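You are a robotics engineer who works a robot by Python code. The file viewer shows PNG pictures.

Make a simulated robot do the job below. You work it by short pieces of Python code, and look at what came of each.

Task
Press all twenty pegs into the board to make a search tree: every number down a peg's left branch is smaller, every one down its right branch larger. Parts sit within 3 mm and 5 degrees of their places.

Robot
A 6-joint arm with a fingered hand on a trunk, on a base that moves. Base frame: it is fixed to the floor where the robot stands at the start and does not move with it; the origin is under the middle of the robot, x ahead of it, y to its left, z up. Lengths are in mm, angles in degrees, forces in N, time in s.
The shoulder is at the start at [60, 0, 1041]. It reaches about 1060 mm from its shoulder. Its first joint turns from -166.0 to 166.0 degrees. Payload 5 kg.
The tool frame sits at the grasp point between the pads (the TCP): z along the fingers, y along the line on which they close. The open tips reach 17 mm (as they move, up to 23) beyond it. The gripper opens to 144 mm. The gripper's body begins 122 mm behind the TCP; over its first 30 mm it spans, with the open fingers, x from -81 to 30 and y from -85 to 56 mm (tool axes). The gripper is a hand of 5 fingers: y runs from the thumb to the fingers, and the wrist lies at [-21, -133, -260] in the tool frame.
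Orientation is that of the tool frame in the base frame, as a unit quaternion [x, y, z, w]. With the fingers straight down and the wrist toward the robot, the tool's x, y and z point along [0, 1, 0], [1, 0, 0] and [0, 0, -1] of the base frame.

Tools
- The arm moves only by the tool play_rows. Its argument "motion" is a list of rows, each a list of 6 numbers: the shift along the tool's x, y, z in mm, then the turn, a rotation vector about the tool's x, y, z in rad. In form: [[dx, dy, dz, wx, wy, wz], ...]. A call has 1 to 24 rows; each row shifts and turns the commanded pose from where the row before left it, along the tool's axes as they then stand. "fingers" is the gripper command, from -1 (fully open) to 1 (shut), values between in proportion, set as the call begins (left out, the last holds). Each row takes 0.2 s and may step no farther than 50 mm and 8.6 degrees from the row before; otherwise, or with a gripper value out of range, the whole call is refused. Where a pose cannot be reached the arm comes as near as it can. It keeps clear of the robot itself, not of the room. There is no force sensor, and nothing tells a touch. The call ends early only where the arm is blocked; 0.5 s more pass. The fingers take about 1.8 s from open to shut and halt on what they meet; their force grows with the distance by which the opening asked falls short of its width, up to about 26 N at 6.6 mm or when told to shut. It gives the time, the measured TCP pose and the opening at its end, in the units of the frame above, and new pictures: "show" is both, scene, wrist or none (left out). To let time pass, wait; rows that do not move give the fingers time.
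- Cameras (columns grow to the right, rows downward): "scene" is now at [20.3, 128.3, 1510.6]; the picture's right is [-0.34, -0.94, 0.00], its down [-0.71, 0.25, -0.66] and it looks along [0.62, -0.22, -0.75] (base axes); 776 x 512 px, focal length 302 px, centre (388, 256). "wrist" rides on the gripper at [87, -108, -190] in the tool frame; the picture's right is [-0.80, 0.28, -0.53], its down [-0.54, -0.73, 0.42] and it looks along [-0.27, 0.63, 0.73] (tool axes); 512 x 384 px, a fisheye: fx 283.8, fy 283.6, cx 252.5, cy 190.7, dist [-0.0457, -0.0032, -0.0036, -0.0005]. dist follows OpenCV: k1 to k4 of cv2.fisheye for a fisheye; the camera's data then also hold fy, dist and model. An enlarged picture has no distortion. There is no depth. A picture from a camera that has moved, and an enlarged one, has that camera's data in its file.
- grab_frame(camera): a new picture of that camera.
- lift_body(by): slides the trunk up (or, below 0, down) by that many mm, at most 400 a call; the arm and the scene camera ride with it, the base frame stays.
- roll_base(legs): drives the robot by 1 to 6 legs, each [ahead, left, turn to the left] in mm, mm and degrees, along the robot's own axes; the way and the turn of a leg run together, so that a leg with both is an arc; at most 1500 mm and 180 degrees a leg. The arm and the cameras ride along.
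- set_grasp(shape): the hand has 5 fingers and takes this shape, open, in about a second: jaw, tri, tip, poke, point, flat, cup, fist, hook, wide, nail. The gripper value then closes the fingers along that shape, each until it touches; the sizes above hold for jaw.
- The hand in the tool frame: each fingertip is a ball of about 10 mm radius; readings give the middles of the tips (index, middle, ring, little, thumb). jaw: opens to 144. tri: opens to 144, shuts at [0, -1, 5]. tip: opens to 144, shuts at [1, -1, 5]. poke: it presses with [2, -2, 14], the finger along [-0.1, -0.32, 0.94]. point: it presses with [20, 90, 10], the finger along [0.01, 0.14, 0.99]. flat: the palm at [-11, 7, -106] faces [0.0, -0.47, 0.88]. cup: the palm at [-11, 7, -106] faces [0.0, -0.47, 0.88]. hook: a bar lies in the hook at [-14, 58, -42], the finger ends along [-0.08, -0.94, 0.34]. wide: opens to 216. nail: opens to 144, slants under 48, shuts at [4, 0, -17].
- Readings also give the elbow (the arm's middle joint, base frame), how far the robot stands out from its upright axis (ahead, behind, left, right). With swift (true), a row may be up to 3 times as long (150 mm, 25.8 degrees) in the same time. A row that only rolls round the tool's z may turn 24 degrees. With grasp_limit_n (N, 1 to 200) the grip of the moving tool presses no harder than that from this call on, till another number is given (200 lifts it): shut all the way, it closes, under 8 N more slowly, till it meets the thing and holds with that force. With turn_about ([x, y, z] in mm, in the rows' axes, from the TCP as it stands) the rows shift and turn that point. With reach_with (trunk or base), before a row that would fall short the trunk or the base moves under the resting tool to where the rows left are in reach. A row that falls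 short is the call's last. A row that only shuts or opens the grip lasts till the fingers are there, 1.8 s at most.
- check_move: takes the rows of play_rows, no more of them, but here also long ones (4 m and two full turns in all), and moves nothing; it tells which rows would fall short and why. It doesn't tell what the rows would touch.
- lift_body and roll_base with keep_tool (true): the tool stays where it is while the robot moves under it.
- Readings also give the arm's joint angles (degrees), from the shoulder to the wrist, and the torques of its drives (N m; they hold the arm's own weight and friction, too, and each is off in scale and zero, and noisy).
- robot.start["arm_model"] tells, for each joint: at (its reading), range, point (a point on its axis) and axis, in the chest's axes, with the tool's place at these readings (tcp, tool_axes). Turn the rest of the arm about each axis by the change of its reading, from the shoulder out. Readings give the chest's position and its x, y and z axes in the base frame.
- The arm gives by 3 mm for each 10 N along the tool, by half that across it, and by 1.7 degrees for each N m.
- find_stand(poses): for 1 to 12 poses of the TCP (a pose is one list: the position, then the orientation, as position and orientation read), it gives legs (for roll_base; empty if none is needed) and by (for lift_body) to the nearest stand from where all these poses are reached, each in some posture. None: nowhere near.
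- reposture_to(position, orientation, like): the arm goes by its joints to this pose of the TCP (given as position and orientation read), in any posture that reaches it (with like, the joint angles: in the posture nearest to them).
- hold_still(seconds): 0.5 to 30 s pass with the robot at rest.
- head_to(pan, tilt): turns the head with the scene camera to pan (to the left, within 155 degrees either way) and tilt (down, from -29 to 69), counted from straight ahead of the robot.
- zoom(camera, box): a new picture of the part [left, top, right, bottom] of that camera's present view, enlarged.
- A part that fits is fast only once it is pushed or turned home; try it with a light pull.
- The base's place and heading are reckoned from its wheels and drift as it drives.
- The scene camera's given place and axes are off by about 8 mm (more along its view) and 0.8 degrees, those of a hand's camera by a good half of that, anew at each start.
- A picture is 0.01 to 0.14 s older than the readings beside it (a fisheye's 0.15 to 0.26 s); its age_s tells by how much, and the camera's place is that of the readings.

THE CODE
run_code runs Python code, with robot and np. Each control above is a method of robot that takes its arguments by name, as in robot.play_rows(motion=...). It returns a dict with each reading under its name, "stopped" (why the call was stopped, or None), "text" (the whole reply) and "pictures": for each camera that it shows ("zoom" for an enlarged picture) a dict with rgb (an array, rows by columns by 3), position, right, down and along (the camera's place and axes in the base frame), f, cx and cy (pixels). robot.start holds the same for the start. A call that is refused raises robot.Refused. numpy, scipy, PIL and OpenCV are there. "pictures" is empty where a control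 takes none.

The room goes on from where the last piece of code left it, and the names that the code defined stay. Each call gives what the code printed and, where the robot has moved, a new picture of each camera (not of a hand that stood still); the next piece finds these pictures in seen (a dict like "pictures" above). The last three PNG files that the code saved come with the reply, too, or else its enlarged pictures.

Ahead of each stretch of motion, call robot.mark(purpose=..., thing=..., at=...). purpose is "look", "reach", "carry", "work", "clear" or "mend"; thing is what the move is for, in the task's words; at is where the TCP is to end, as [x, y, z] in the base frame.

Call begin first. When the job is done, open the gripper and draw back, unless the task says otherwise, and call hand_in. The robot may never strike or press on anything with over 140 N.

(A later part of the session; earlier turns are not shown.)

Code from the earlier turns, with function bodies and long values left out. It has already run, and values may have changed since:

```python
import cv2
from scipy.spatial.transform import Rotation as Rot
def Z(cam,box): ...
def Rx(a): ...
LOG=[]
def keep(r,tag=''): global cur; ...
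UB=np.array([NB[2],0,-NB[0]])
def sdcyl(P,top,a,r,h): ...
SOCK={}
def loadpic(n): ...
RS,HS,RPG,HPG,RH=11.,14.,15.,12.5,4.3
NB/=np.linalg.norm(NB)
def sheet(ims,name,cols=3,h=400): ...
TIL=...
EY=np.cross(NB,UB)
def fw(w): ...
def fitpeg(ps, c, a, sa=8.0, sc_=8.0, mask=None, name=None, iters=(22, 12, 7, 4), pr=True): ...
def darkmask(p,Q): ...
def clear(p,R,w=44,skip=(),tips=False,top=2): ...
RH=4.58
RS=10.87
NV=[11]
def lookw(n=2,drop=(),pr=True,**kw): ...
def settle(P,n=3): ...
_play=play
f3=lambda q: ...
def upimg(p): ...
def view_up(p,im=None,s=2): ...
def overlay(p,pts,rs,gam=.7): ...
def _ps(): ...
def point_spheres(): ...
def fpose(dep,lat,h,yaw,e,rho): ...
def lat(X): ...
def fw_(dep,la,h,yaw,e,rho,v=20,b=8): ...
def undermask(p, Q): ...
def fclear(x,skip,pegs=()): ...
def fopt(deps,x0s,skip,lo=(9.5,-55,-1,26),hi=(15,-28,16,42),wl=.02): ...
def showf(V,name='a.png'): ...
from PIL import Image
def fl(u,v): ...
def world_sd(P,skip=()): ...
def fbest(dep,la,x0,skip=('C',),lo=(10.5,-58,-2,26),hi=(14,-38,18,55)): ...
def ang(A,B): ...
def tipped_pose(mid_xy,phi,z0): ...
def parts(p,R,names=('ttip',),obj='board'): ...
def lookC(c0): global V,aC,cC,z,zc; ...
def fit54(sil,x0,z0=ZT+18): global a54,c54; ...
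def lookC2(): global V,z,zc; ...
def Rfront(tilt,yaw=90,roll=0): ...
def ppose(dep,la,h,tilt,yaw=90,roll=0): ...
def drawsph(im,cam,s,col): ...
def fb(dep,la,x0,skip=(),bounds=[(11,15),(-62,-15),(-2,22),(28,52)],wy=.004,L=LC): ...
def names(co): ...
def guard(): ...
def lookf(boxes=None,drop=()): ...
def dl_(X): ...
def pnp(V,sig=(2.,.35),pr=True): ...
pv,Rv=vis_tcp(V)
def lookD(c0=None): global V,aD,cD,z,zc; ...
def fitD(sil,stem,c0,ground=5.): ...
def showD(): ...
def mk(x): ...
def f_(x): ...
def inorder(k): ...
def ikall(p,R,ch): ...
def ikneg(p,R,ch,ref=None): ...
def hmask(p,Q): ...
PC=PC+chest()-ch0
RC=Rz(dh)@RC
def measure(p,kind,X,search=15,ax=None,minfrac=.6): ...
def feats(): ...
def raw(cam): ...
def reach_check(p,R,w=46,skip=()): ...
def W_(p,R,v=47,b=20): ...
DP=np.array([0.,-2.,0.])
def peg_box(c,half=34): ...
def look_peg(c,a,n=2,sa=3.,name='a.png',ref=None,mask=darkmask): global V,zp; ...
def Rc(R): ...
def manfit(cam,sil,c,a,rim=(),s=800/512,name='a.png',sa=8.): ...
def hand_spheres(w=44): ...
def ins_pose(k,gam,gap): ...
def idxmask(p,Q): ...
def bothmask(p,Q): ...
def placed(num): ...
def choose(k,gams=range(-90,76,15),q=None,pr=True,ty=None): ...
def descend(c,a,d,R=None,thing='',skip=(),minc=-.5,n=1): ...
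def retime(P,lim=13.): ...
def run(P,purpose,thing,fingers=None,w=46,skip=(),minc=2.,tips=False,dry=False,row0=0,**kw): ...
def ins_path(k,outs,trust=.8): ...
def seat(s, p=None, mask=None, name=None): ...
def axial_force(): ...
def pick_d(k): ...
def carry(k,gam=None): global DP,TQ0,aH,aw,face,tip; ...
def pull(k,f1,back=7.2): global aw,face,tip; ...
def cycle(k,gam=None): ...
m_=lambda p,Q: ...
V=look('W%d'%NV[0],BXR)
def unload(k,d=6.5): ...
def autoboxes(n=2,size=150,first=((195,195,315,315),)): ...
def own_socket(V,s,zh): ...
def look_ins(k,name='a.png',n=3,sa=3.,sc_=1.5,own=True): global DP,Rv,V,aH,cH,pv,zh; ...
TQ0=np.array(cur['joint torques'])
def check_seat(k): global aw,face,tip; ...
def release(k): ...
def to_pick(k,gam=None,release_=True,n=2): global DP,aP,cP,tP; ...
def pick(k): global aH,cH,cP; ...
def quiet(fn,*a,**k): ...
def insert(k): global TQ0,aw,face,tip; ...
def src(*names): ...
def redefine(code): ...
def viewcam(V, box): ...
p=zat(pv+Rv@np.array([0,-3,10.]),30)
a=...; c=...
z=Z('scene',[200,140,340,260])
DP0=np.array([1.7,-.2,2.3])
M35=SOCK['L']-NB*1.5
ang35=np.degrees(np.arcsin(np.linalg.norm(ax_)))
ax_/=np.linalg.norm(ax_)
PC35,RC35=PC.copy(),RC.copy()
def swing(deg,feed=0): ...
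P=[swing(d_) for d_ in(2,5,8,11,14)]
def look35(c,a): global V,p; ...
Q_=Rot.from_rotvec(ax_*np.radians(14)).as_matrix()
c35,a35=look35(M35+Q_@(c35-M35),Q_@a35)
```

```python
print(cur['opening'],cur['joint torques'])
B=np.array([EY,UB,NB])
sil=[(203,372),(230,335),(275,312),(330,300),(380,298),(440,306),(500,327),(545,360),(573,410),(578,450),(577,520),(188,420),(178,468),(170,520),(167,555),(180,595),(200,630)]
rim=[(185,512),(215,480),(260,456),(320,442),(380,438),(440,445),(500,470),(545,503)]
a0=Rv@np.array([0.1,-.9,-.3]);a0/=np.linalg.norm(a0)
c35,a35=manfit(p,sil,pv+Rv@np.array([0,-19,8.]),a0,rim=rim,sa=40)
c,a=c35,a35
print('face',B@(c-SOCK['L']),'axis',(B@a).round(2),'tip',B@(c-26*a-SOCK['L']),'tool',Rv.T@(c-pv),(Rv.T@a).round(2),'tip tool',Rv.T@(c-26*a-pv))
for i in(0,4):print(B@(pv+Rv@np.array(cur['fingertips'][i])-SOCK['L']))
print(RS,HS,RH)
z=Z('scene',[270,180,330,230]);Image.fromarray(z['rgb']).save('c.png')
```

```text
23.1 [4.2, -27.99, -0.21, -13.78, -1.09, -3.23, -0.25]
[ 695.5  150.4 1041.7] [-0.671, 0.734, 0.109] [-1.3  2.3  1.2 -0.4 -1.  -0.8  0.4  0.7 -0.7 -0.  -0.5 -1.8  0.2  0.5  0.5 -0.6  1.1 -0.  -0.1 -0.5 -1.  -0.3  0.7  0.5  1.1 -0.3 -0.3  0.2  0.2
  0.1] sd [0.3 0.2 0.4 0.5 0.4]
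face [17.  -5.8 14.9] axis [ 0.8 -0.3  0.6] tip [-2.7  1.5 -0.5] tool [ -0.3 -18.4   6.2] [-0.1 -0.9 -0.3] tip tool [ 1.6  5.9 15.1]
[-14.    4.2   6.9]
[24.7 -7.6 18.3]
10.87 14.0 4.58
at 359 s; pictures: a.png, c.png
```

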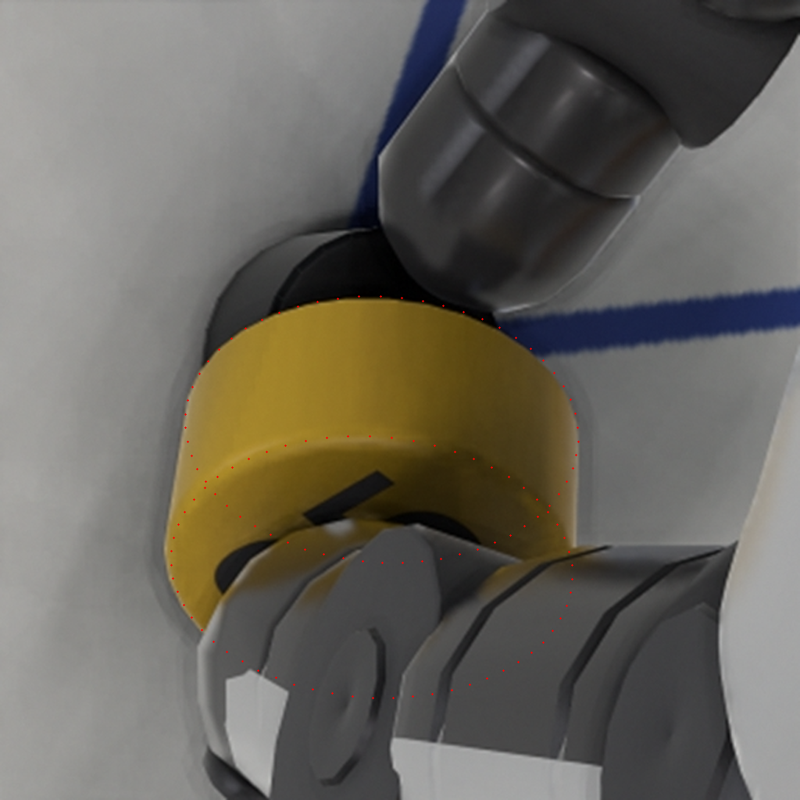

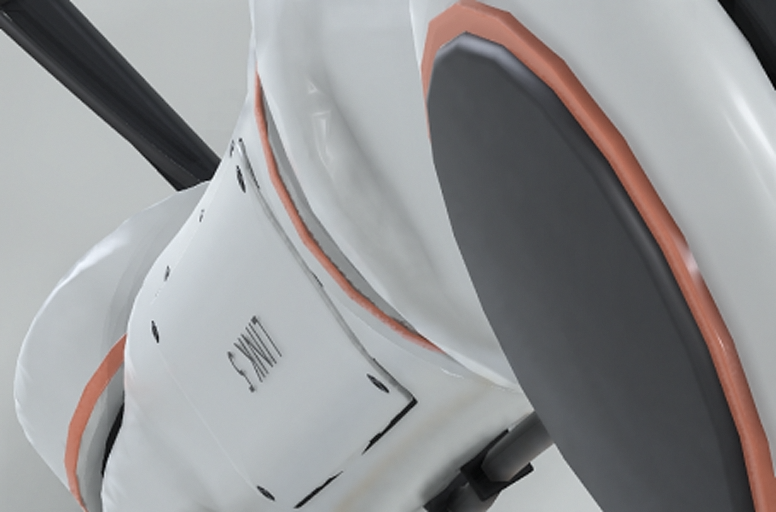

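```python
p2=zat(pv+Rv@np.array([0,-3,10.]),30)
Image.fromarray(np.hstack([p['rgb'],p2['rgb']])).save('b.png')
r=robot.grab_frame(camera='wrist');print([k for k in r.keys()]);print(r['text'][:900])
print(type(LOG),len(LOG))
for r in LOG[-16:]:
    try:print(r['time_s'],r['opening'],r['fingertips'][0],r['fingertips'][4],round(r['fingertips'][0][1]-r['fingertips'][4][1]-r['opening'],1))
    except Exception as e:print(e)
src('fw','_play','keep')
```

```text
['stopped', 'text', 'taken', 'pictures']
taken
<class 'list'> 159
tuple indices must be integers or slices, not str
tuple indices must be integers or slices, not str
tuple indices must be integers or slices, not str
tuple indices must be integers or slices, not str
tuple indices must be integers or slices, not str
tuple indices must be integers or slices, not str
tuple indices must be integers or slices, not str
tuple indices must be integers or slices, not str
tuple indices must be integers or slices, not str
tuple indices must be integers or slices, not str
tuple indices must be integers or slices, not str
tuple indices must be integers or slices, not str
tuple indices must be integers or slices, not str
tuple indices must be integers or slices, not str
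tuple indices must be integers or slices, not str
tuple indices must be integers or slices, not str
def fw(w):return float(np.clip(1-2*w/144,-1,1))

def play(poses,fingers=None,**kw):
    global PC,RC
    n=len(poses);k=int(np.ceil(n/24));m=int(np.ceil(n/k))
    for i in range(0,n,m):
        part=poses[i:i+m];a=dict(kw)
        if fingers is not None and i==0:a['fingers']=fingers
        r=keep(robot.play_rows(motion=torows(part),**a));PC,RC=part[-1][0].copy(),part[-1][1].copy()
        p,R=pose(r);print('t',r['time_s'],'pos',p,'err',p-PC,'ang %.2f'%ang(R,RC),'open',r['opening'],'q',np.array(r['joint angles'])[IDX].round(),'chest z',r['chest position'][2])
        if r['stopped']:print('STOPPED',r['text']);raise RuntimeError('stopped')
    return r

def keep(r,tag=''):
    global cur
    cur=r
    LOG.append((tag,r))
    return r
at 362 s; pictures: b.png
```

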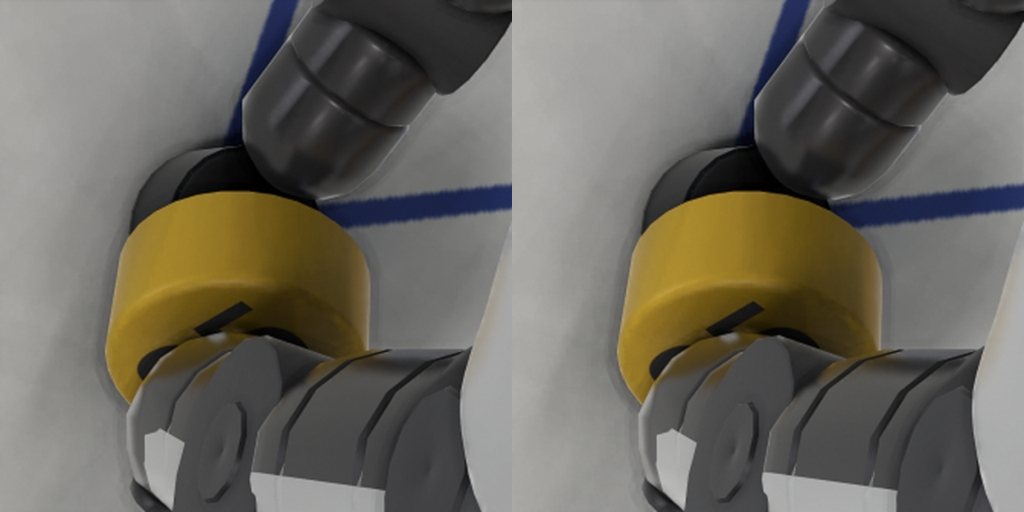

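```python
for t_,r in LOG[-60:]:
    print(r['time_s'],r['opening'],r['fingertips'][0],r['fingertips'][4],round(r['fingertips'][0][1]-r['fingertips'][4][1]-r['opening'],1))
print(cur['text'])
S,nm=hand_spheres(24)
for s_,n_ in zip(S,nm):
    if n_ in('tip','nail','idx','ttip','tpad','iDIP','tIP','iPIP'):print(n_,s_.round(1))
```

```text
231.6 24.2 [1.1, 22.1, 6.1] [1.3, -23.1, 3.8] 21.0
232.2 23.7 [1.1, 22.1, 6.1] [1.3, -23.1, 3.8] 21.5
233.7 42.0 [0.0, 32.0, 5.8] [0.4, -32.8, 4.8] 22.8
237.7 42.0 [0.0, 32.0, 5.8] [0.4, -32.8, 4.8] 22.8
238.8 42.0 [0.0, 32.0, 5.8] [0.4, -32.8, 4.8] 22.8
240.3 26.3 [0.5, 20.9, 4.6] [-0.4, -24.3, 3.9] 18.9
245.4 26.3 [0.5, 20.9, 4.6] [-0.4, -24.3, 3.9] 18.9
246.5 26.3 [0.5, 20.9, 4.6] [-0.4, -24.3, 3.9] 18.9
248.0 26.5 [0.5, 20.9, 4.6] [-0.3, -23.2, 3.6] 17.6
248.9 26.5 [0.5, 20.9, 4.6] [-0.3, -23.2, 3.6] 17.6
249.8 26.5 [0.5, 20.9, 4.6] [-0.3, -23.2, 3.6] 17.6
250.7 26.5 [0.5, 20.9, 4.6] [-0.3, -23.2, 3.6] 17.6
251.8 26.9 [0.5, 20.9, 4.6] [-1.2, -24.9, 4.5] 18.9
252.9 43.1 [-0.2, 31.8, 4.7] [-0.2, -31.4, 4.6] 20.1
256.0 44.3 [-0.4, 32.0, 6.1] [0.6, -33.8, 4.3] 21.5
257.8 43.4 [-0.4, 32.0, 6.1] [0.6, -33.8, 4.3] 22.4
259.7 24.0 [0.5, 21.1, 5.9] [0.6, -25.8, 3.9] 22.9
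264.1 23.6 [0.5, 21.1, 5.9] [-0.1, -23.9, 3.6] 21.4
265.2 23.6 [0.5, 21.1, 5.9] [-0.1, -23.9, 3.6] 21.4
267.7 23.8 [0.5, 21.1, 5.9] [-0.1, -23.9, 3.6] 21.2
268.8 43.0 [-0.4, 31.8, 4.8] [-0.3, -33.2, 4.2] 22.0
272.1 45.6 [-0.4, 31.8, 4.8] [-0.3, -33.2, 4.2] 19.4
273.3 45.6 [-0.4, 31.8, 4.8] [-0.3, -33.2, 4.2] 19.4
275.2 27.0 [-0.2, 21.6, 4.5] [-0.7, -24.3, 4.4] 18.9
278.6 27.0 [-0.2, 21.6, 4.5] [-0.7, -24.3, 4.4] 18.9
281.1 27.0 [-0.2, 21.6, 4.5] [-0.7, -24.3, 4.4] 18.9
282.2 41.4 [0.9, 30.0, 4.7] [0.3, -32.8, 3.6] 21.4
285.5 44.2 [-0.1, 32.8, 5.5] [0.3, -32.8, 3.6] 21.4
286.6 44.2 [-0.1, 32.8, 5.5] [0.3, -32.8, 3.6] 21.4
288.5 28.6 [1.1, 23.0, 4.5] [0.1, -22.8, 3.7] 17.2
292.7 28.6 [1.1, 23.0, 4.5] [0.1, -22.8, 3.7] 17.2
293.8 28.6 [1.1, 23.0, 4.5] [0.1, -22.8, 3.7] 17.2
296.1 28.6 [1.1, 22.8, 5.1] [0.1, -22.8, 3.7] 17.0
297.2 43.0 [0.0, 31.4, 5.3] [-0.1, -31.5, 3.8] 19.9
300.3 46.2 [-0.4, 31.5, 4.5] [-0.1, -33.2, 4.1] 18.5
301.4 46.2 [-0.4, 31.5, 4.5] [-0.1, -33.2, 4.1] 18.5
303.3 27.3 [0.6, 22.3, 4.7] [-0.4, -23.7, 4.6] 18.7
307.3 26.1 [0.6, 22.3, 4.7] [0.8, -24.1, 4.2] 20.3
308.4 26.1 [0.6, 22.3, 4.7] [0.8, -24.1, 4.2] 20.3
310.7 27.0 [1.3, 21.4, 5.0] [0.4, -24.0, 4.2] 18.4
311.8 41.5 [1.6, 30.2, 5.5] [0.9, -32.2, 3.5] 20.9
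316.3 44.9 [-0.2, 32.5, 4.9] [0.0, -32.8, 4.1] 20.4
317.7 44.9 [-0.2, 32.5, 4.9] [0.0, -32.8, 4.1] 20.4
319.6 27.5 [0.4, 22.0, 4.1] [0.0, -23.5, 4.8] 18.0
324.0 27.2 [1.2, 21.6, 5.0] [1.2, -24.0, 4.3] 18.4
326.5 27.5 [1.2, 21.6, 5.0] [1.2, -24.0, 4.3] 18.1
327.6 42.1 [0.4, 30.2, 4.9] [1.1, -33.0, 3.7] 21.1
331.3 45.1 [0.5, 32.3, 6.2] [0.3, -33.1, 4.6] 20.3
332.2 45.1 [0.5, 32.3, 6.2] [0.3, -33.1, 4.6] 20.3
334.1 26.9 [0.8, 20.3, 4.9] [-0.3, -25.3, 4.4] 18.7
338.1 26.9 [0.8, 20.3, 4.9] [1.3, -24.7, 3.5] 18.1
340.4 27.0 [0.8, 20.3, 4.9] [1.3, -24.7, 3.5] 18.0
341.5 43.1 [-0.4, 30.4, 5.0] [0.1, -34.9, 3.7] 22.2
344.4 45.3 [-0.6, 32.6, 4.8] [-0.4, -32.7, 4.2] 20.0
345.7 45.3 [-0.6, 32.6, 4.8] [-0.4, -32.7, 4.2] 20.0
347.6 27.8 [1.3, 20.8, 5.6] [0.3, -24.7, 3.7] 17.7
350.9 26.5 [1.3, 20.8, 5.6] [0.3, -24.7, 3.7] 19.0
352.0 26.5 [1.3, 20.8, 5.6] [0.3, -24.7, 3.7] 19.0
354.3 23.1 [1.9, 13.1, 2.9] [-0.5, -19.7, 2.9] 9.7
355.8 23.1 [1.1, 15.0, 4.7] [0.0, -27.0, 5.2] 18.9
time_s: 355.8
position: [697.8, 132.8, 1046.6]
orientation: [0.877, 0.199, 0.432, -0.072]
opening: 23.1
shape: tip
fingertips: [[1.1, 15.0, 4.7], [-11.8, -5.4, -75.4], [-35.9, -8.4, -85.2], [-52.5, -9.1, -94.4], [0.0, -27.0, 5.2]]
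joint angles: [-18.9, 30.1, 0.0, 105.7, 84.2, -41.6, 24.3]
joint torques: [4.2, -27.99, -0.21, -13.78, -1.09, -3.23, -0.25]
elbow: [146.9, 66.7, 1449.4]
joints allow a turn about the tool's z of: [50.0, -270.0]
trunk travel left (down, up): [-574.0, 16.0]
robot x, y, heading: [-112.1, -1.8, -0.4]
stands out: [841.0, 319.0, 319.0, 319.0]
chest position: [-115.1, -0.2, 1164.9]
chest axes: [[1.0, -0.0011, -0.0007], [0.0011, 1.0, -0.0012], [0.0007, 0.0012, 1.0]]
head pan, tilt: [-19.8, 49.0]
tip [ 0.7 21.6  7.6  9.6]
tip [  0.  -22.1   7.1  12.2]
nail [ 0.7 26.4 12.4  4. ]
nail [  0.  -26.4  12.2   5. ]
idx [ 1.  26.6  0.7  9.4]
idx [ 1.2 31.6 -4.7  9.4]
idx [  1.5  36.7 -10.2   9.4]
idx [  1.5  36.7 -10.2   9.5]
idx [  2.   40.2 -19.1   9.6]
idx [  2.5  43.8 -28.    9.8]
idx [  3.   47.3 -37.    9.9]
idx [  3.5  50.9 -45.9  10. ]
idx [  3.5  50.9 -45.9  10.5]
idx [  4.   50.9 -58.7  11. ]
idx [  4.5  50.9 -71.5  11.5]
idx [  5.   50.9 -84.4  12. ]
idx [  5.5  51.  -97.2  12.5]
idx [   6.   51. -110.   13.]
iDIP [ -5.5  43.8 -10.2   3.2]
iDIP [-5.5 42.4 -6.   3.2]
iDIP [-5.5 38.9 -3.4  3.2]
iDIP [-5.5 34.5 -3.4  3.2]
iDIP [-5.5 30.9 -6.   3.2]
iDIP [ -5.5  29.6 -10.2   3.2]
iDIP [ -5.5  30.9 -14.3   3.2]
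iDIP [ -5.5  34.5 -16.9   3.2]
iDIP [ -5.5  38.9 -16.9   3.2]
iDIP [ -5.5  42.4 -14.3   3.2]
iDIP [  8.5  43.8 -10.2   3.2]
iDIP [ 8.5 42.4 -6.   3.2]
iDIP [ 8.5 38.9 -3.4  3.2]
iDIP [ 8.5 34.5 -3.4  3.2]
iDIP [ 8.5 30.9 -6.   3.2]
iDIP [  8.5  29.6 -10.2   3.2]
iDIP [  8.5  30.9 -14.3   3.2]
iDIP [  8.5  34.5 -16.9   3.2]
iDIP [  8.5  38.9 -16.9   3.2]
iDIP [  8.5  42.4 -14.3   3.2]
iPIP [ -4.   58.7 -45.9   3.2]
iPIP [ -4.   57.2 -41.3   3.2]
iPIP [ -4.   53.3 -38.5   3.2]
iPIP [ -4.   48.5 -38.5   3.2]
iPIP [ -4.   44.6 -41.3   3.2]
iPIP [ -4.   43.1 -45.9   3.2]
iPIP [ -4.   44.6 -50.5   3.2]
iPIP [ -4.   48.5 -53.3   3.2]
iPIP [ -4.   53.3 -53.3   3.2]
iPIP [ -4.   57.2 -50.5   3.2]
iPIP [ 11.   58.7 -45.9   3.2]
iPIP [ 11.   57.2 -41.3   3.2]
iPIP [ 11.   53.3 -38.5   3.2]
iPIP [ 11.   48.5 -38.5   3.2]
iPIP [ 11.   44.6 -41.3   3.2]
iPIP [ 11.   43.1 -45.9   3.2]
iPIP [ 11.   44.6 -50.5   3.2]
iPIP [ 11.   48.5 -53.3   3.2]
iPIP [ 11.   53.3 -53.3   3.2]
iPIP [ 11.   57.2 -50.5   3.2]
tIP [ -7.5 -25.3 -21.3   3.2]
tIP [ -7.5 -27.2 -15.7   3.2]
tIP [ -7.5 -31.9 -12.3   3.2]
tIP [ -7.5 -37.8 -12.3   3.2]
tIP [ -7.5 -42.5 -15.7   3.2]
tIP [ -7.5 -44.3 -21.3   3.2]
tIP [ -7.5 -42.5 -26.9   3.2]
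tIP [ -7.5 -37.8 -30.3   3.2]
tIP [ -7.5 -31.9 -30.3   3.2]
tIP [ -7.5 -27.2 -26.9   3.2]
tIP [  9.5 -25.3 -21.3   3.2]
tIP [  9.5 -27.2 -15.7   3.2]
tIP [  9.5 -31.9 -12.3   3.2]
tIP [  9.5 -37.8 -12.3   3.2]
tIP [  9.5 -42.5 -15.7   3.2]
tIP [  9.5 -44.3 -21.3   3.2]
tIP [  9.5 -42.5 -26.9   3.2]
tIP [  9.5 -37.8 -30.3   3.2]
tIP [  9.5 -31.9 -30.3   3.2]
tIP [  9.5 -27.2 -26.9   3.2]
at 362 s; pictures: none, as the robot has not moved
```

```python
zt=RC[:,2].copy()
def step35(d,n=3):
    global p,V,c35,a35
    robot.mark(purpose='mend',thing='peg 35',at=(PC-zt*d).round(1).tolist())
    _play(settle([(PC-zt*d*.5,RC),(PC-zt*d,RC)],n))
    V=lookw(2,first=((200,200,305,305),),drop=['sL'],pr=False);p=zat(pv+Rv@np.array([0,-3,10.]),30)
    Image.fromarray(p['rgb']).resize((800,800),Image.BICUBIC).save('b.png')
    print(cur['fingertips'][0],cur['fingertips'][4],cur['opening'],'DP',B@(DP-DP0),'torq',cur['joint torques'])
    for i in(0,4):print(B@(pv+Rv@np.array(cur['fingertips'][i])-SOCK['L']))
step35(3.5)
```

```text
t 362.9 pos [ 696.2  131.2 1047. ] err [-1.3  3.4  1.5] ang 0.63 open 23.1 q [-19.  30. 106.  84. -42.  24.] chest z 1164.9
[1.1, 15.0, 4.7] [-0.2, -26.3, 3.7] 23.1 DP [ 3.6 -1.2  2. ] torq [3.86, -29.48, 0.02, -14.05, -1.21, -3.25, -0.15]
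[-14.6   4.2   9.3]
[23.  -7.4 21.9]
at 364 s; pictures: scene, wrist, b.png
```

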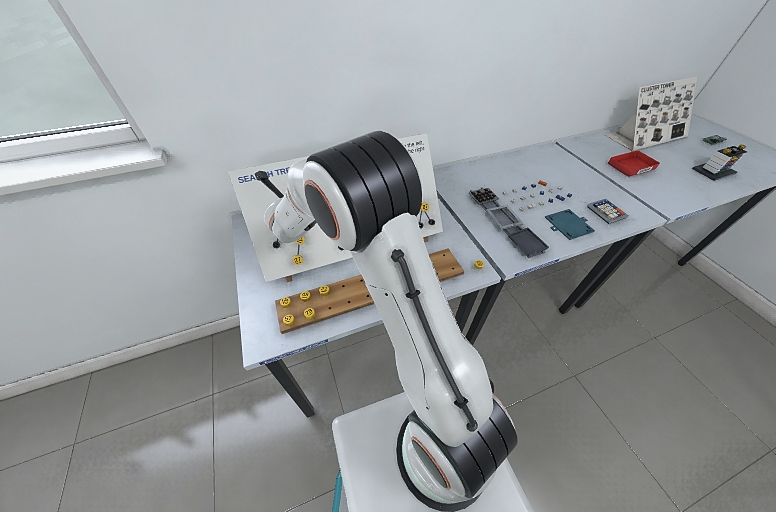

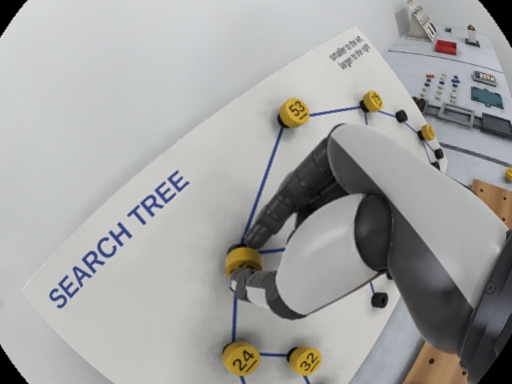

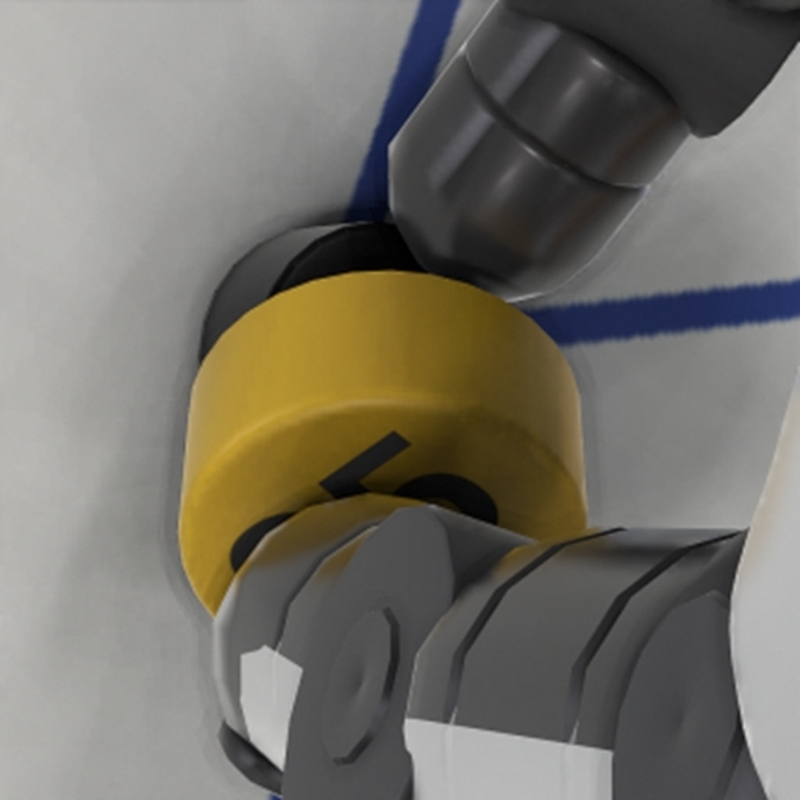

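```python
c35,a35=fitpeg([p],c35+B.T@np.array([-1.5,0,2.5]),(a35+NB*.12),mask=darkmask,name='a.png',sa=15,sc_=3,iters=(14,8,4,3))
def rep35():
    c,a=c35,a35
    print('face',B@(c-SOCK['L']),'axis',(B@a).round(2).tolist(),'tip',B@(c-26*a-SOCK['L']),'tool',Rv.T@(c-pv),(Rv.T@a).round(2).tolist(),'tip tool',Rv.T@(c-26*a-pv))
    for i in(0,4):
        X=pv+Rv@np.array(cur['fingertips'][i]);d=X-c;print('finger',i,'along %.1f radial %.1f'%(d@a,np.linalg.norm(d-(d@a)*a)),'sd',min(sdcyl(X[None],c,a,15.9,14),sdcyl(X[None],c,a,4,26)))
rep35()
for t_,r in LOG[-12:]:print(r['time_s'],r['opening'],r['fingertips'])
```

```text
peg face [ 694.3  148.9 1042.9] mid [ 699.3  144.1 1041.8] axis [-0.716, 0.68, 0.16] n 38 rms 0.15 sd [0.24, 0.11, 0.3, 1.77, 0.94]
face [15.5 -5.4 16.6] axis [0.7, -0.27, 0.66] tip [-2.8  1.5 -0.5] tool [ -0.2 -17.3   6.6] [-0.07, -0.9, -0.42] tip tool [ 1.7  6.2 17.5]
finger 0 along -28.6 radial 15.3 sd [11.6]
finger 4 along 9.3 radial 1.4 sd [9.3]
334.1 26.9 [[0.8, 20.3, 4.9], [-11.8, -4.8, -76.3], [-35.2, -9.8, -87.9], [-51.0, -8.8, -96.2], [-0.3, -25.3, 4.4]]
338.1 26.9 [[0.8, 20.3, 4.9], [-11.6, -2.9, -82.9], [-35.8, -6.5, -93.7], [-52.1, -7.8, -101.0], [1.3, -24.7, 3.5]]
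340.4 27.0 [[0.8, 20.3, 4.9], [-11.6, -2.9, -82.9], [-35.8, -6.5, -93.7], [-52.1, -7.8, -101.0], [1.3, -24.7, 3.5]]
341.5 43.1 [[-0.4, 30.4, 5.0], [-12.2, -5.3, -78.0], [-36.0, -9.0, -87.8], [-51.9, -10.8, -95.9], [0.1, -34.9, 3.7]]
344.4 45.3 [[-0.6, 32.6, 4.8], [-12.3, -5.7, -67.2], [-34.7, -9.8, -78.7], [-51.3, -10.1, -87.9], [-0.4, -32.7, 4.2]]
345.7 45.3 [[-0.6, 32.6, 4.8], [-12.3, -5.7, -67.2], [-34.7, -9.8, -78.7], [-51.3, -10.1, -87.9], [-0.4, -32.7, 4.2]]
347.6 27.8 [[1.3, 20.8, 5.6], [-12.2, -5.0, -77.0], [-34.9, -10.1, -87.2], [-50.9, -10.7, -95.9], [0.3, -24.7, 3.7]]
350.9 26.5 [[1.3, 20.8, 5.6], [-12.6, -3.3, -83.0], [-35.1, -5.8, -92.1], [-52.2, -7.6, -100.7], [0.3, -24.7, 3.7]]
352.0 26.5 [[1.3, 20.8, 5.6], [-12.6, -3.3, -83.0], [-35.1, -5.8, -92.1], [-52.2, -7.6, -100.7], [0.3, -24.7, 3.7]]
354.3 23.1 [[1.9, 13.1, 2.9], [-12.6, -3.3, -83.0], [-35.1, -5.8, -92.1], [-52.2, -7.6, -100.7], [-0.5, -19.7, 2.9]]
355.8 23.1 [[1.1, 15.0, 4.7], [-11.8, -5.4, -75.4], [-35.9, -8.4, -85.2], [-52.5, -9.1, -94.4], [0.0, -27.0, 5.2]]
362.9 23.1 [[1.1, 15.0, 4.7], [-11.8, -5.4, -75.4], [-35.9, -8.4, -85.2], [-52.5, -9.1, -94.4], [-0.2, -26.3, 3.7]]
at 364 s; pictures: a.png
```

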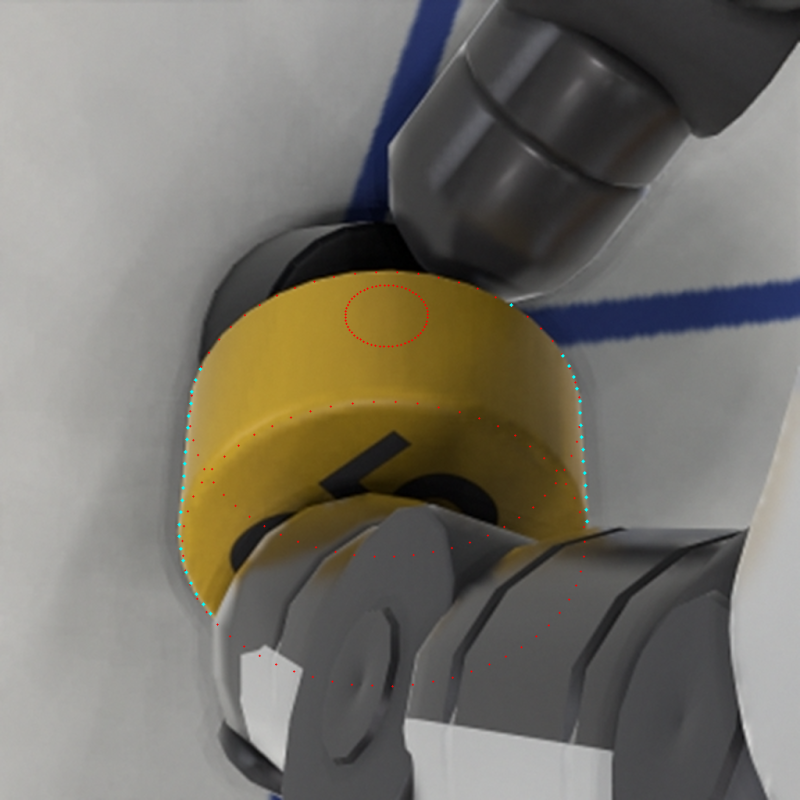

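```python
r=keep(robot.play_rows(motion=[[0,0,0,0,0,0]]*2,grasp_limit_n=17))
def see35(fit=True):
    global p,V,c35,a35
    V=lookw(2,first=((200,200,305,305),),drop=['sL'],pr=False);p=zat(pv+Rv@np.array([0,-3,10.]),30)
    print(cur['time_s'],cur['fingertips'][0],cur['fingertips'][4],cur['opening'],'DP',B@(DP-DP0),'torq',cur['joint torques'])
    c35,a35=fitpeg([p],c35,a35,mask=darkmask,name='a.png',sa=15,sc_=3,iters=(18,10,6,3));rep35()
see35()
```

```text
366.6 [1.1, 15.0, 4.7] [-0.2, -26.3, 3.7] 23.1 DP [ 3.6 -1.3  2. ] torq [3.93, -29.24, 0.02, -13.8, -1.25, -3.24, -0.14]
peg face [ 694.2  148.9 1042.9] mid [ 699.3  144.1 1041.8] axis [-0.716, 0.679, 0.161] n 38 rms 0.14 sd [0.25, 0.11, 0.3, 1.82, 0.96]
face [15.5 -5.5 16.7] axis [0.7, -0.27, 0.66] tip [-2.8  1.4 -0.5] tool [ -0.2 -17.3   6.5] [-0.07, -0.9, -0.42] tip tool [ 1.7  6.2 17.5]
finger 0 along -28.6 radial 15.3 sd [11.6]
finger 4 along 9.3 radial 1.4 sd [9.3]
at 368 s; pictures: scene, wrist, a.png
```

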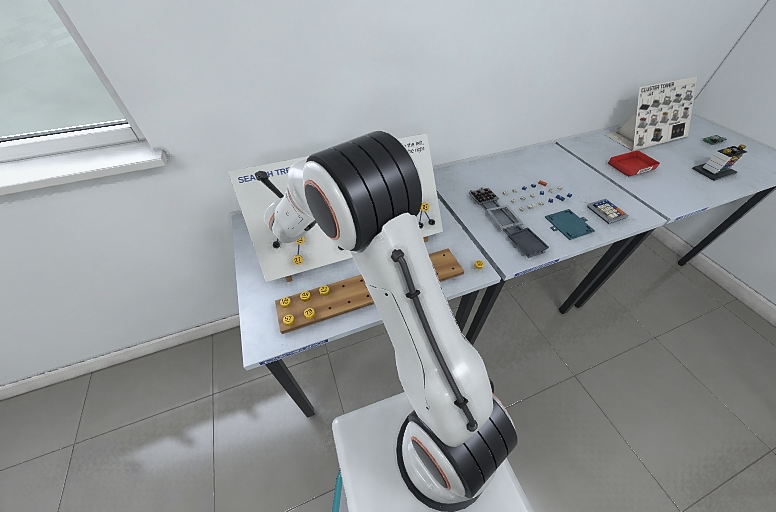

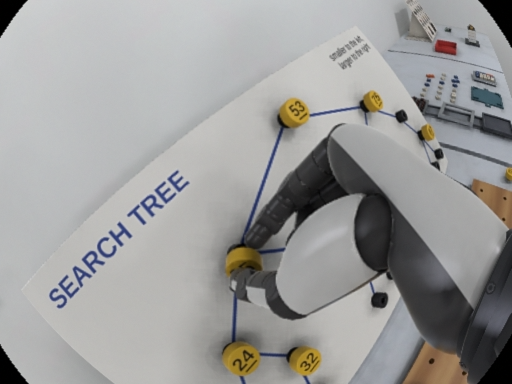

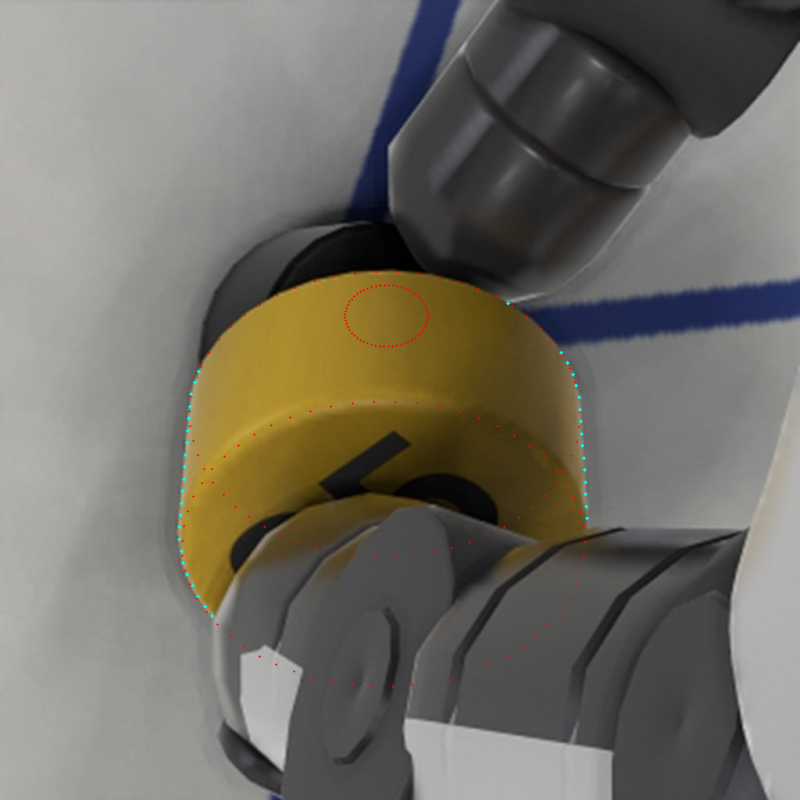

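```python
r=keep(robot.play_rows(motion=[[0,0,0,0,0,0]]*2,fingers=1.,grasp_limit_n=14))
see35()
```

```text
370.1 [1.1, 15.0, 4.7] [-0.2, -26.3, 3.7] 23.1 DP [ 3.6 -1.3  2. ] torq [3.71, -29.26, -0.17, -13.68, -1.25, -3.27, -0.17]
peg face [ 694.3  148.9 1042.9] mid [ 699.3  144.1 1041.8] axis [-0.716, 0.68, 0.161] n 38 rms 0.15 sd [0.25, 0.12, 0.3, 1.75, 0.95]
face [15.5 -5.5 16.6] axis [0.7, -0.26, 0.66] tip [-2.8  1.4 -0.5] tool [ -0.2 -17.3   6.6] [-0.07, -0.9, -0.42] tip tool [ 1.7  6.2 17.5]
finger 0 along -28.6 radial 15.3 sd [11.6]
finger 4 along 9.3 radial 1.4 sd [9.3]
at 371 s; pictures: scene, wrist, a.png
```

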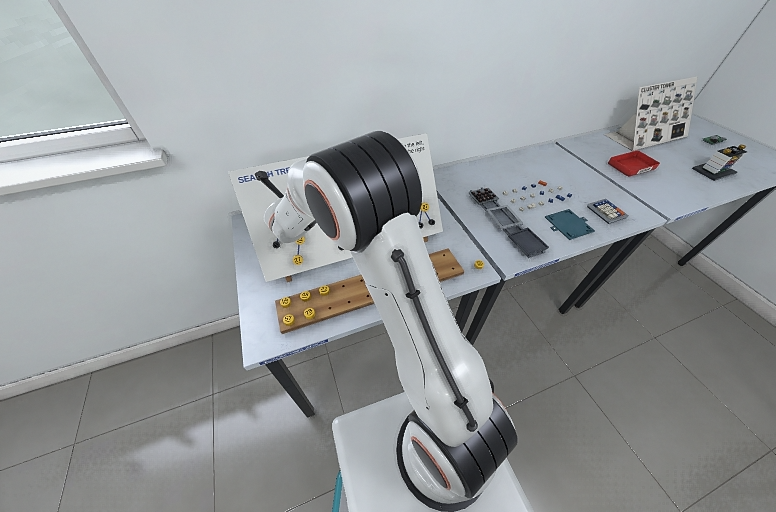

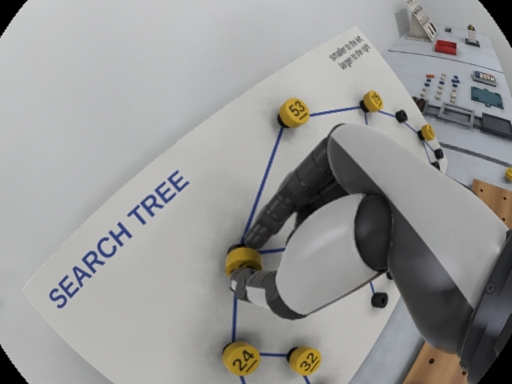

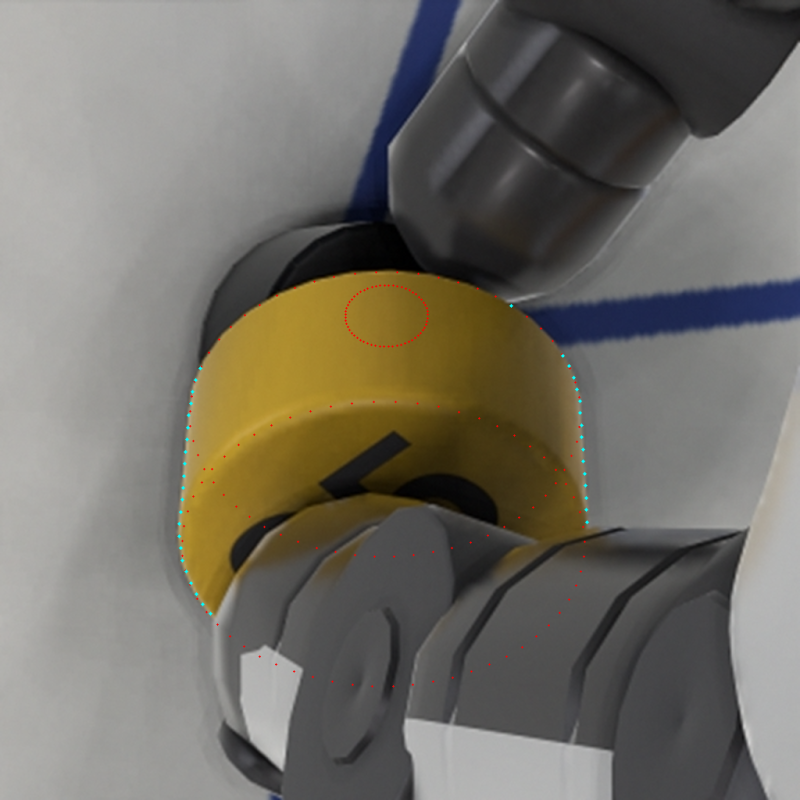

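```python
names_=['W%d'%i for i in range(NV[0]-6,NV[0]+1)];print(names_)
ims=[loadpic(TIL[n][0])['rgb'].copy() for n in names_[:6]]
for im in ims:
    for x in range(0,512,64):cv2.line(im,(x,0),(x,511),(255,0,0),1);cv2.line(im,(0,x),(511,x),(255,0,0),1)
sheet(ims,'a.png',3,600)
```

```text
['W105', 'W106', 'W107', 'W108', 'W109', 'W110', 'W111']
at 371 s; pictures: a.png
```

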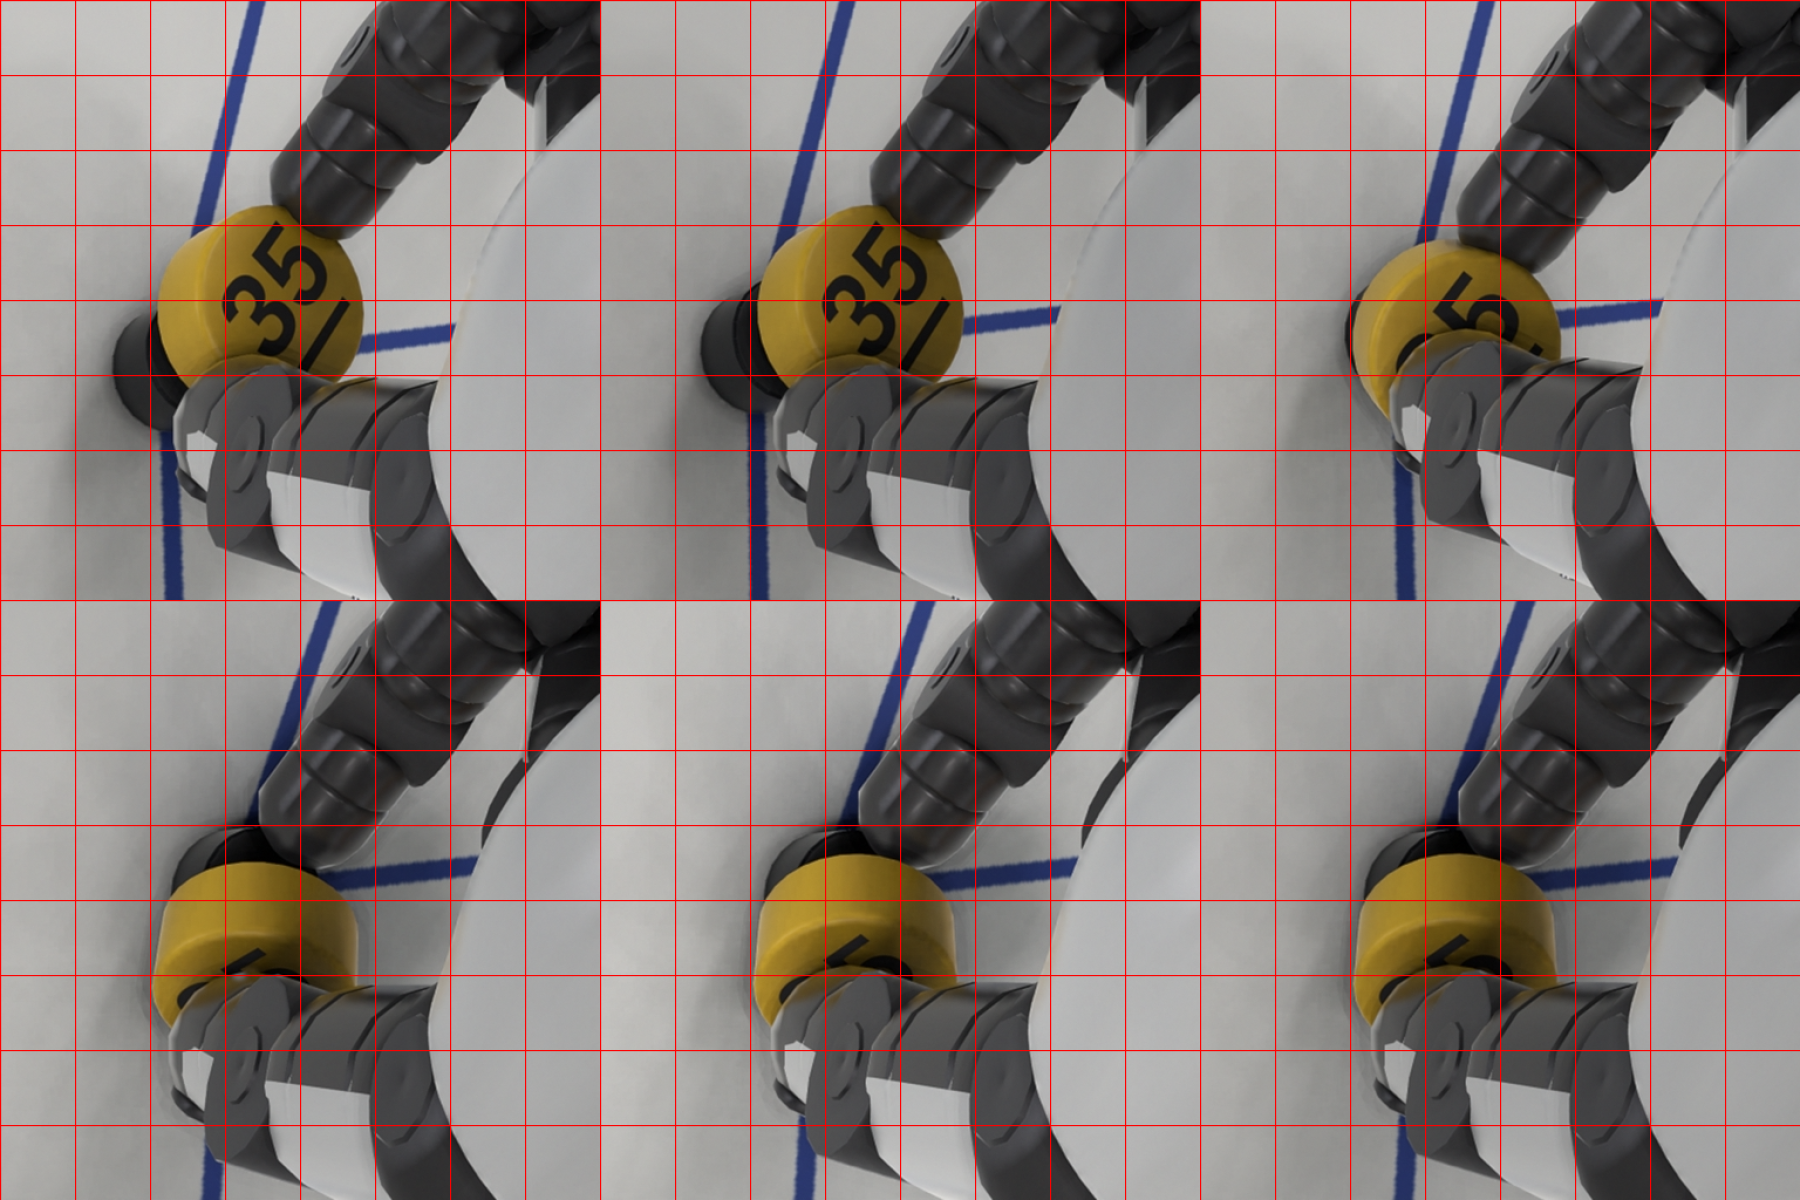

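```python
yt=RC[:,1].copy()
robot.mark(purpose='mend',thing='peg 35',at=(PC-yt*4).round(1).tolist())
_play(settle([(PC-yt*1.5,RC),(PC-yt*3,RC),(PC-yt*4,RC)],2))
see35()
```

```text
t 372.3 pos [ 696.1  134.5 1046.5] err [0.2 3.  1.2] ang 0.65 open 23.0 q [-19.  30. 106.  85. -42.  24.] chest z 1164.9
372.3 [1.1, 15.0, 4.7] [0.0, -24.1, 4.1] 23.0 DP [ 2.1 -0.3  2. ] torq [2.85, -29.33, -0.08, -14.09, -1.37, -2.99, -0.17]
peg face [ 694.2  148.4 1043.9] mid [ 699.2  143.7 1042.6] axis [-0.717, 0.673, 0.184] n 33 rms 0.17 sd [0.26, 0.13, 0.35, 3.18, 1.67]
face [15.  -4.7 17.3] axis [0.7, -0.25, 0.67] tip [-3.1  1.7 -0.2] tool [ -0.2 -14.5   6.2] [-0.06, -0.9, -0.44] tip tool [ 1.3  8.8 17.6]
finger 0 along -25.9 radial 14.3 sd [10.3]
finger 4 along 9.5 radial 2.5 sd [9.5]
at 373 s; pictures: scene, wrist, a.png
```

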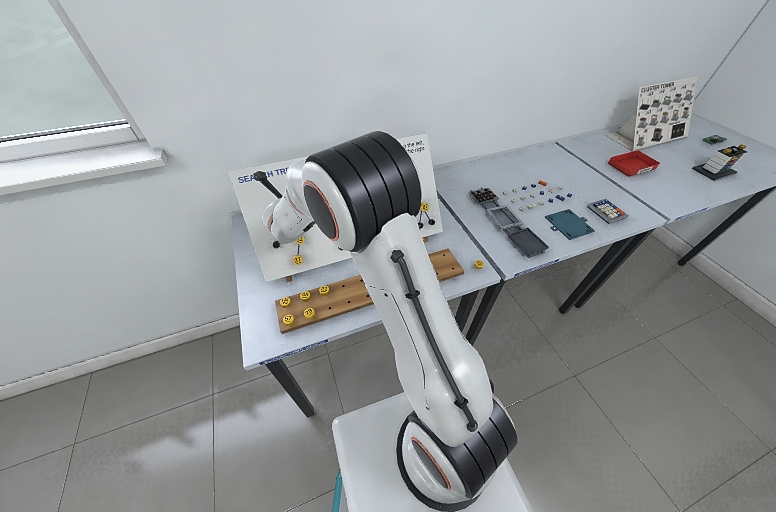

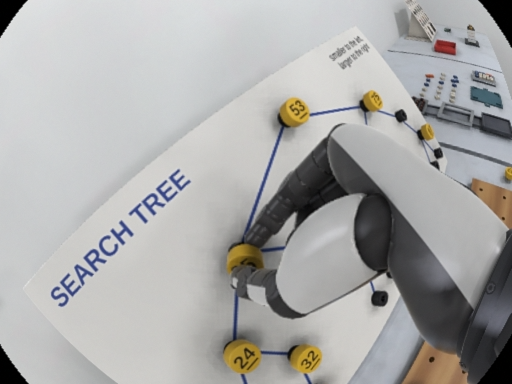

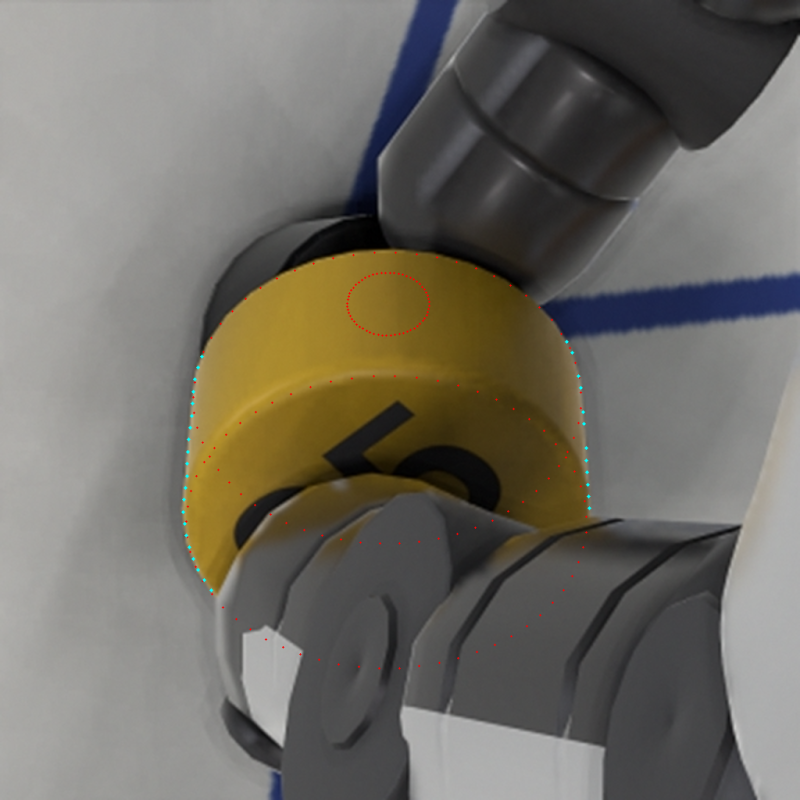

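```python
r=keep(robot.play_rows(motion=[[0,0,0,0,0,0]]*2,fingers=fw(7),grasp_limit_n=14))
see35()
```

```text
380.7 [1.1, 15.0, 4.7] [-0.4, -23.2, 4.2] 23.0 DP [ 2.2 -0.3  2.1] torq [2.96, -29.46, 0.08, -13.93, -1.35, -2.92, -0.2]
peg face [ 694.1  148.4 1043.9] mid [ 699.1  143.7 1042.6] axis [-0.718, 0.672, 0.183] n 36 rms 0.18 sd [0.26, 0.13, 0.32, 2.29, 1.23]
face [15.  -4.7 17.3] axis [0.7, -0.25, 0.67] tip [-3.1  1.7 -0.2] tool [ -0.2 -14.5   6.2] [-0.06, -0.9, -0.44] tip tool [ 1.3  8.8 17.6]
finger 0 along -25.9 radial 14.3 sd [10.3]
finger 4 along 8.7 radial 2.1 sd [8.7]
at 382 s; pictures: scene, wrist, a.png
```

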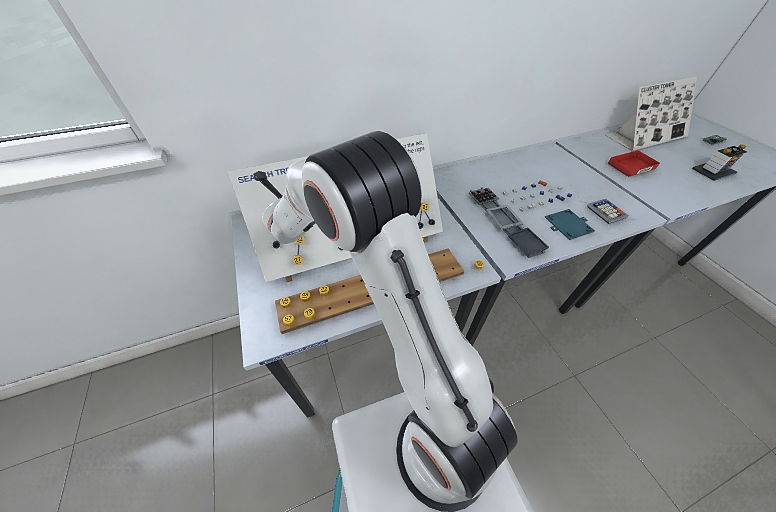

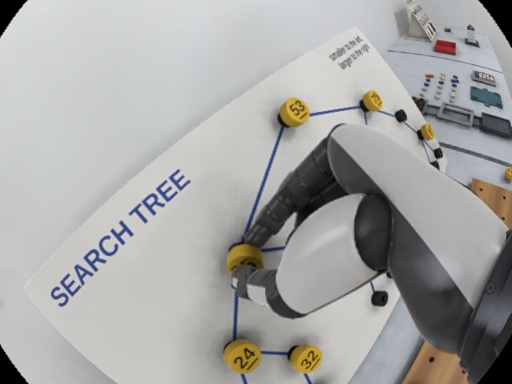

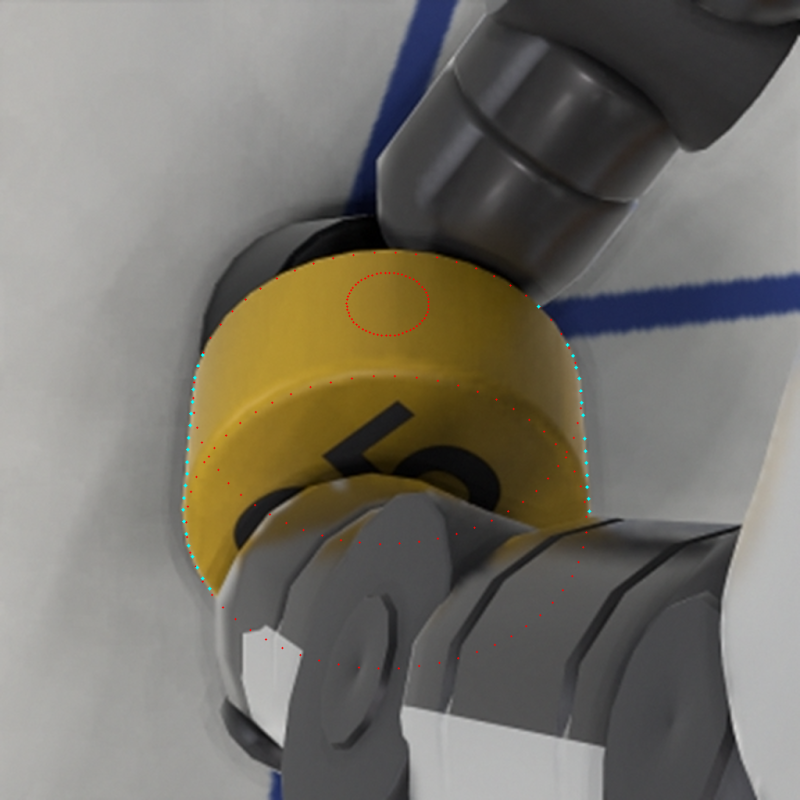

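```python
robot.mark(purpose='mend',thing='peg 35',at=(PC-yt*4).round(1).tolist())
_play(settle([(PC-yt*1.5,RC),(PC-yt*3,RC),(PC-yt*4,RC)],2))
see35()
```

```text
t 382.9 pos [ 693.5  135.3 1047.1] err [-0.8  0.1  2. ] ang 0.51 open 22.9 q [-20.  30. 106.  85. -42.  24.] chest z 1165.4
382.9 [2.1, 17.6, 4.8] [-0.2, -21.9, 3.3] 22.9 DP [-0.1 -0.7  1.6] torq [-0.8, -28.07, 0.12, -13.33, -1.5, -2.15, -0.25]
peg face [ 693.8  147.5 1043.5] mid [ 699.   143.1 1042. ] axis [-0.747, 0.628, 0.22] n 24 rms 0.18 sd [0.43, 0.16, 0.6, 4.81, 2.7]
face [14.2 -5.3 17.4] axis [0.65, -0.24, 0.72] tip [-2.8  0.8 -1.3] tool [ -0.1 -12.    5.9] [-0.06, -0.86, -0.5] tip tool [ 1.5 10.5 18.9]
finger 0 along -25.1 radial 15.8 sd [11.1]
finger 4 along 9.9 radial 2.7 sd [9.9]
at 384 s; pictures: scene, wrist, a.png
```

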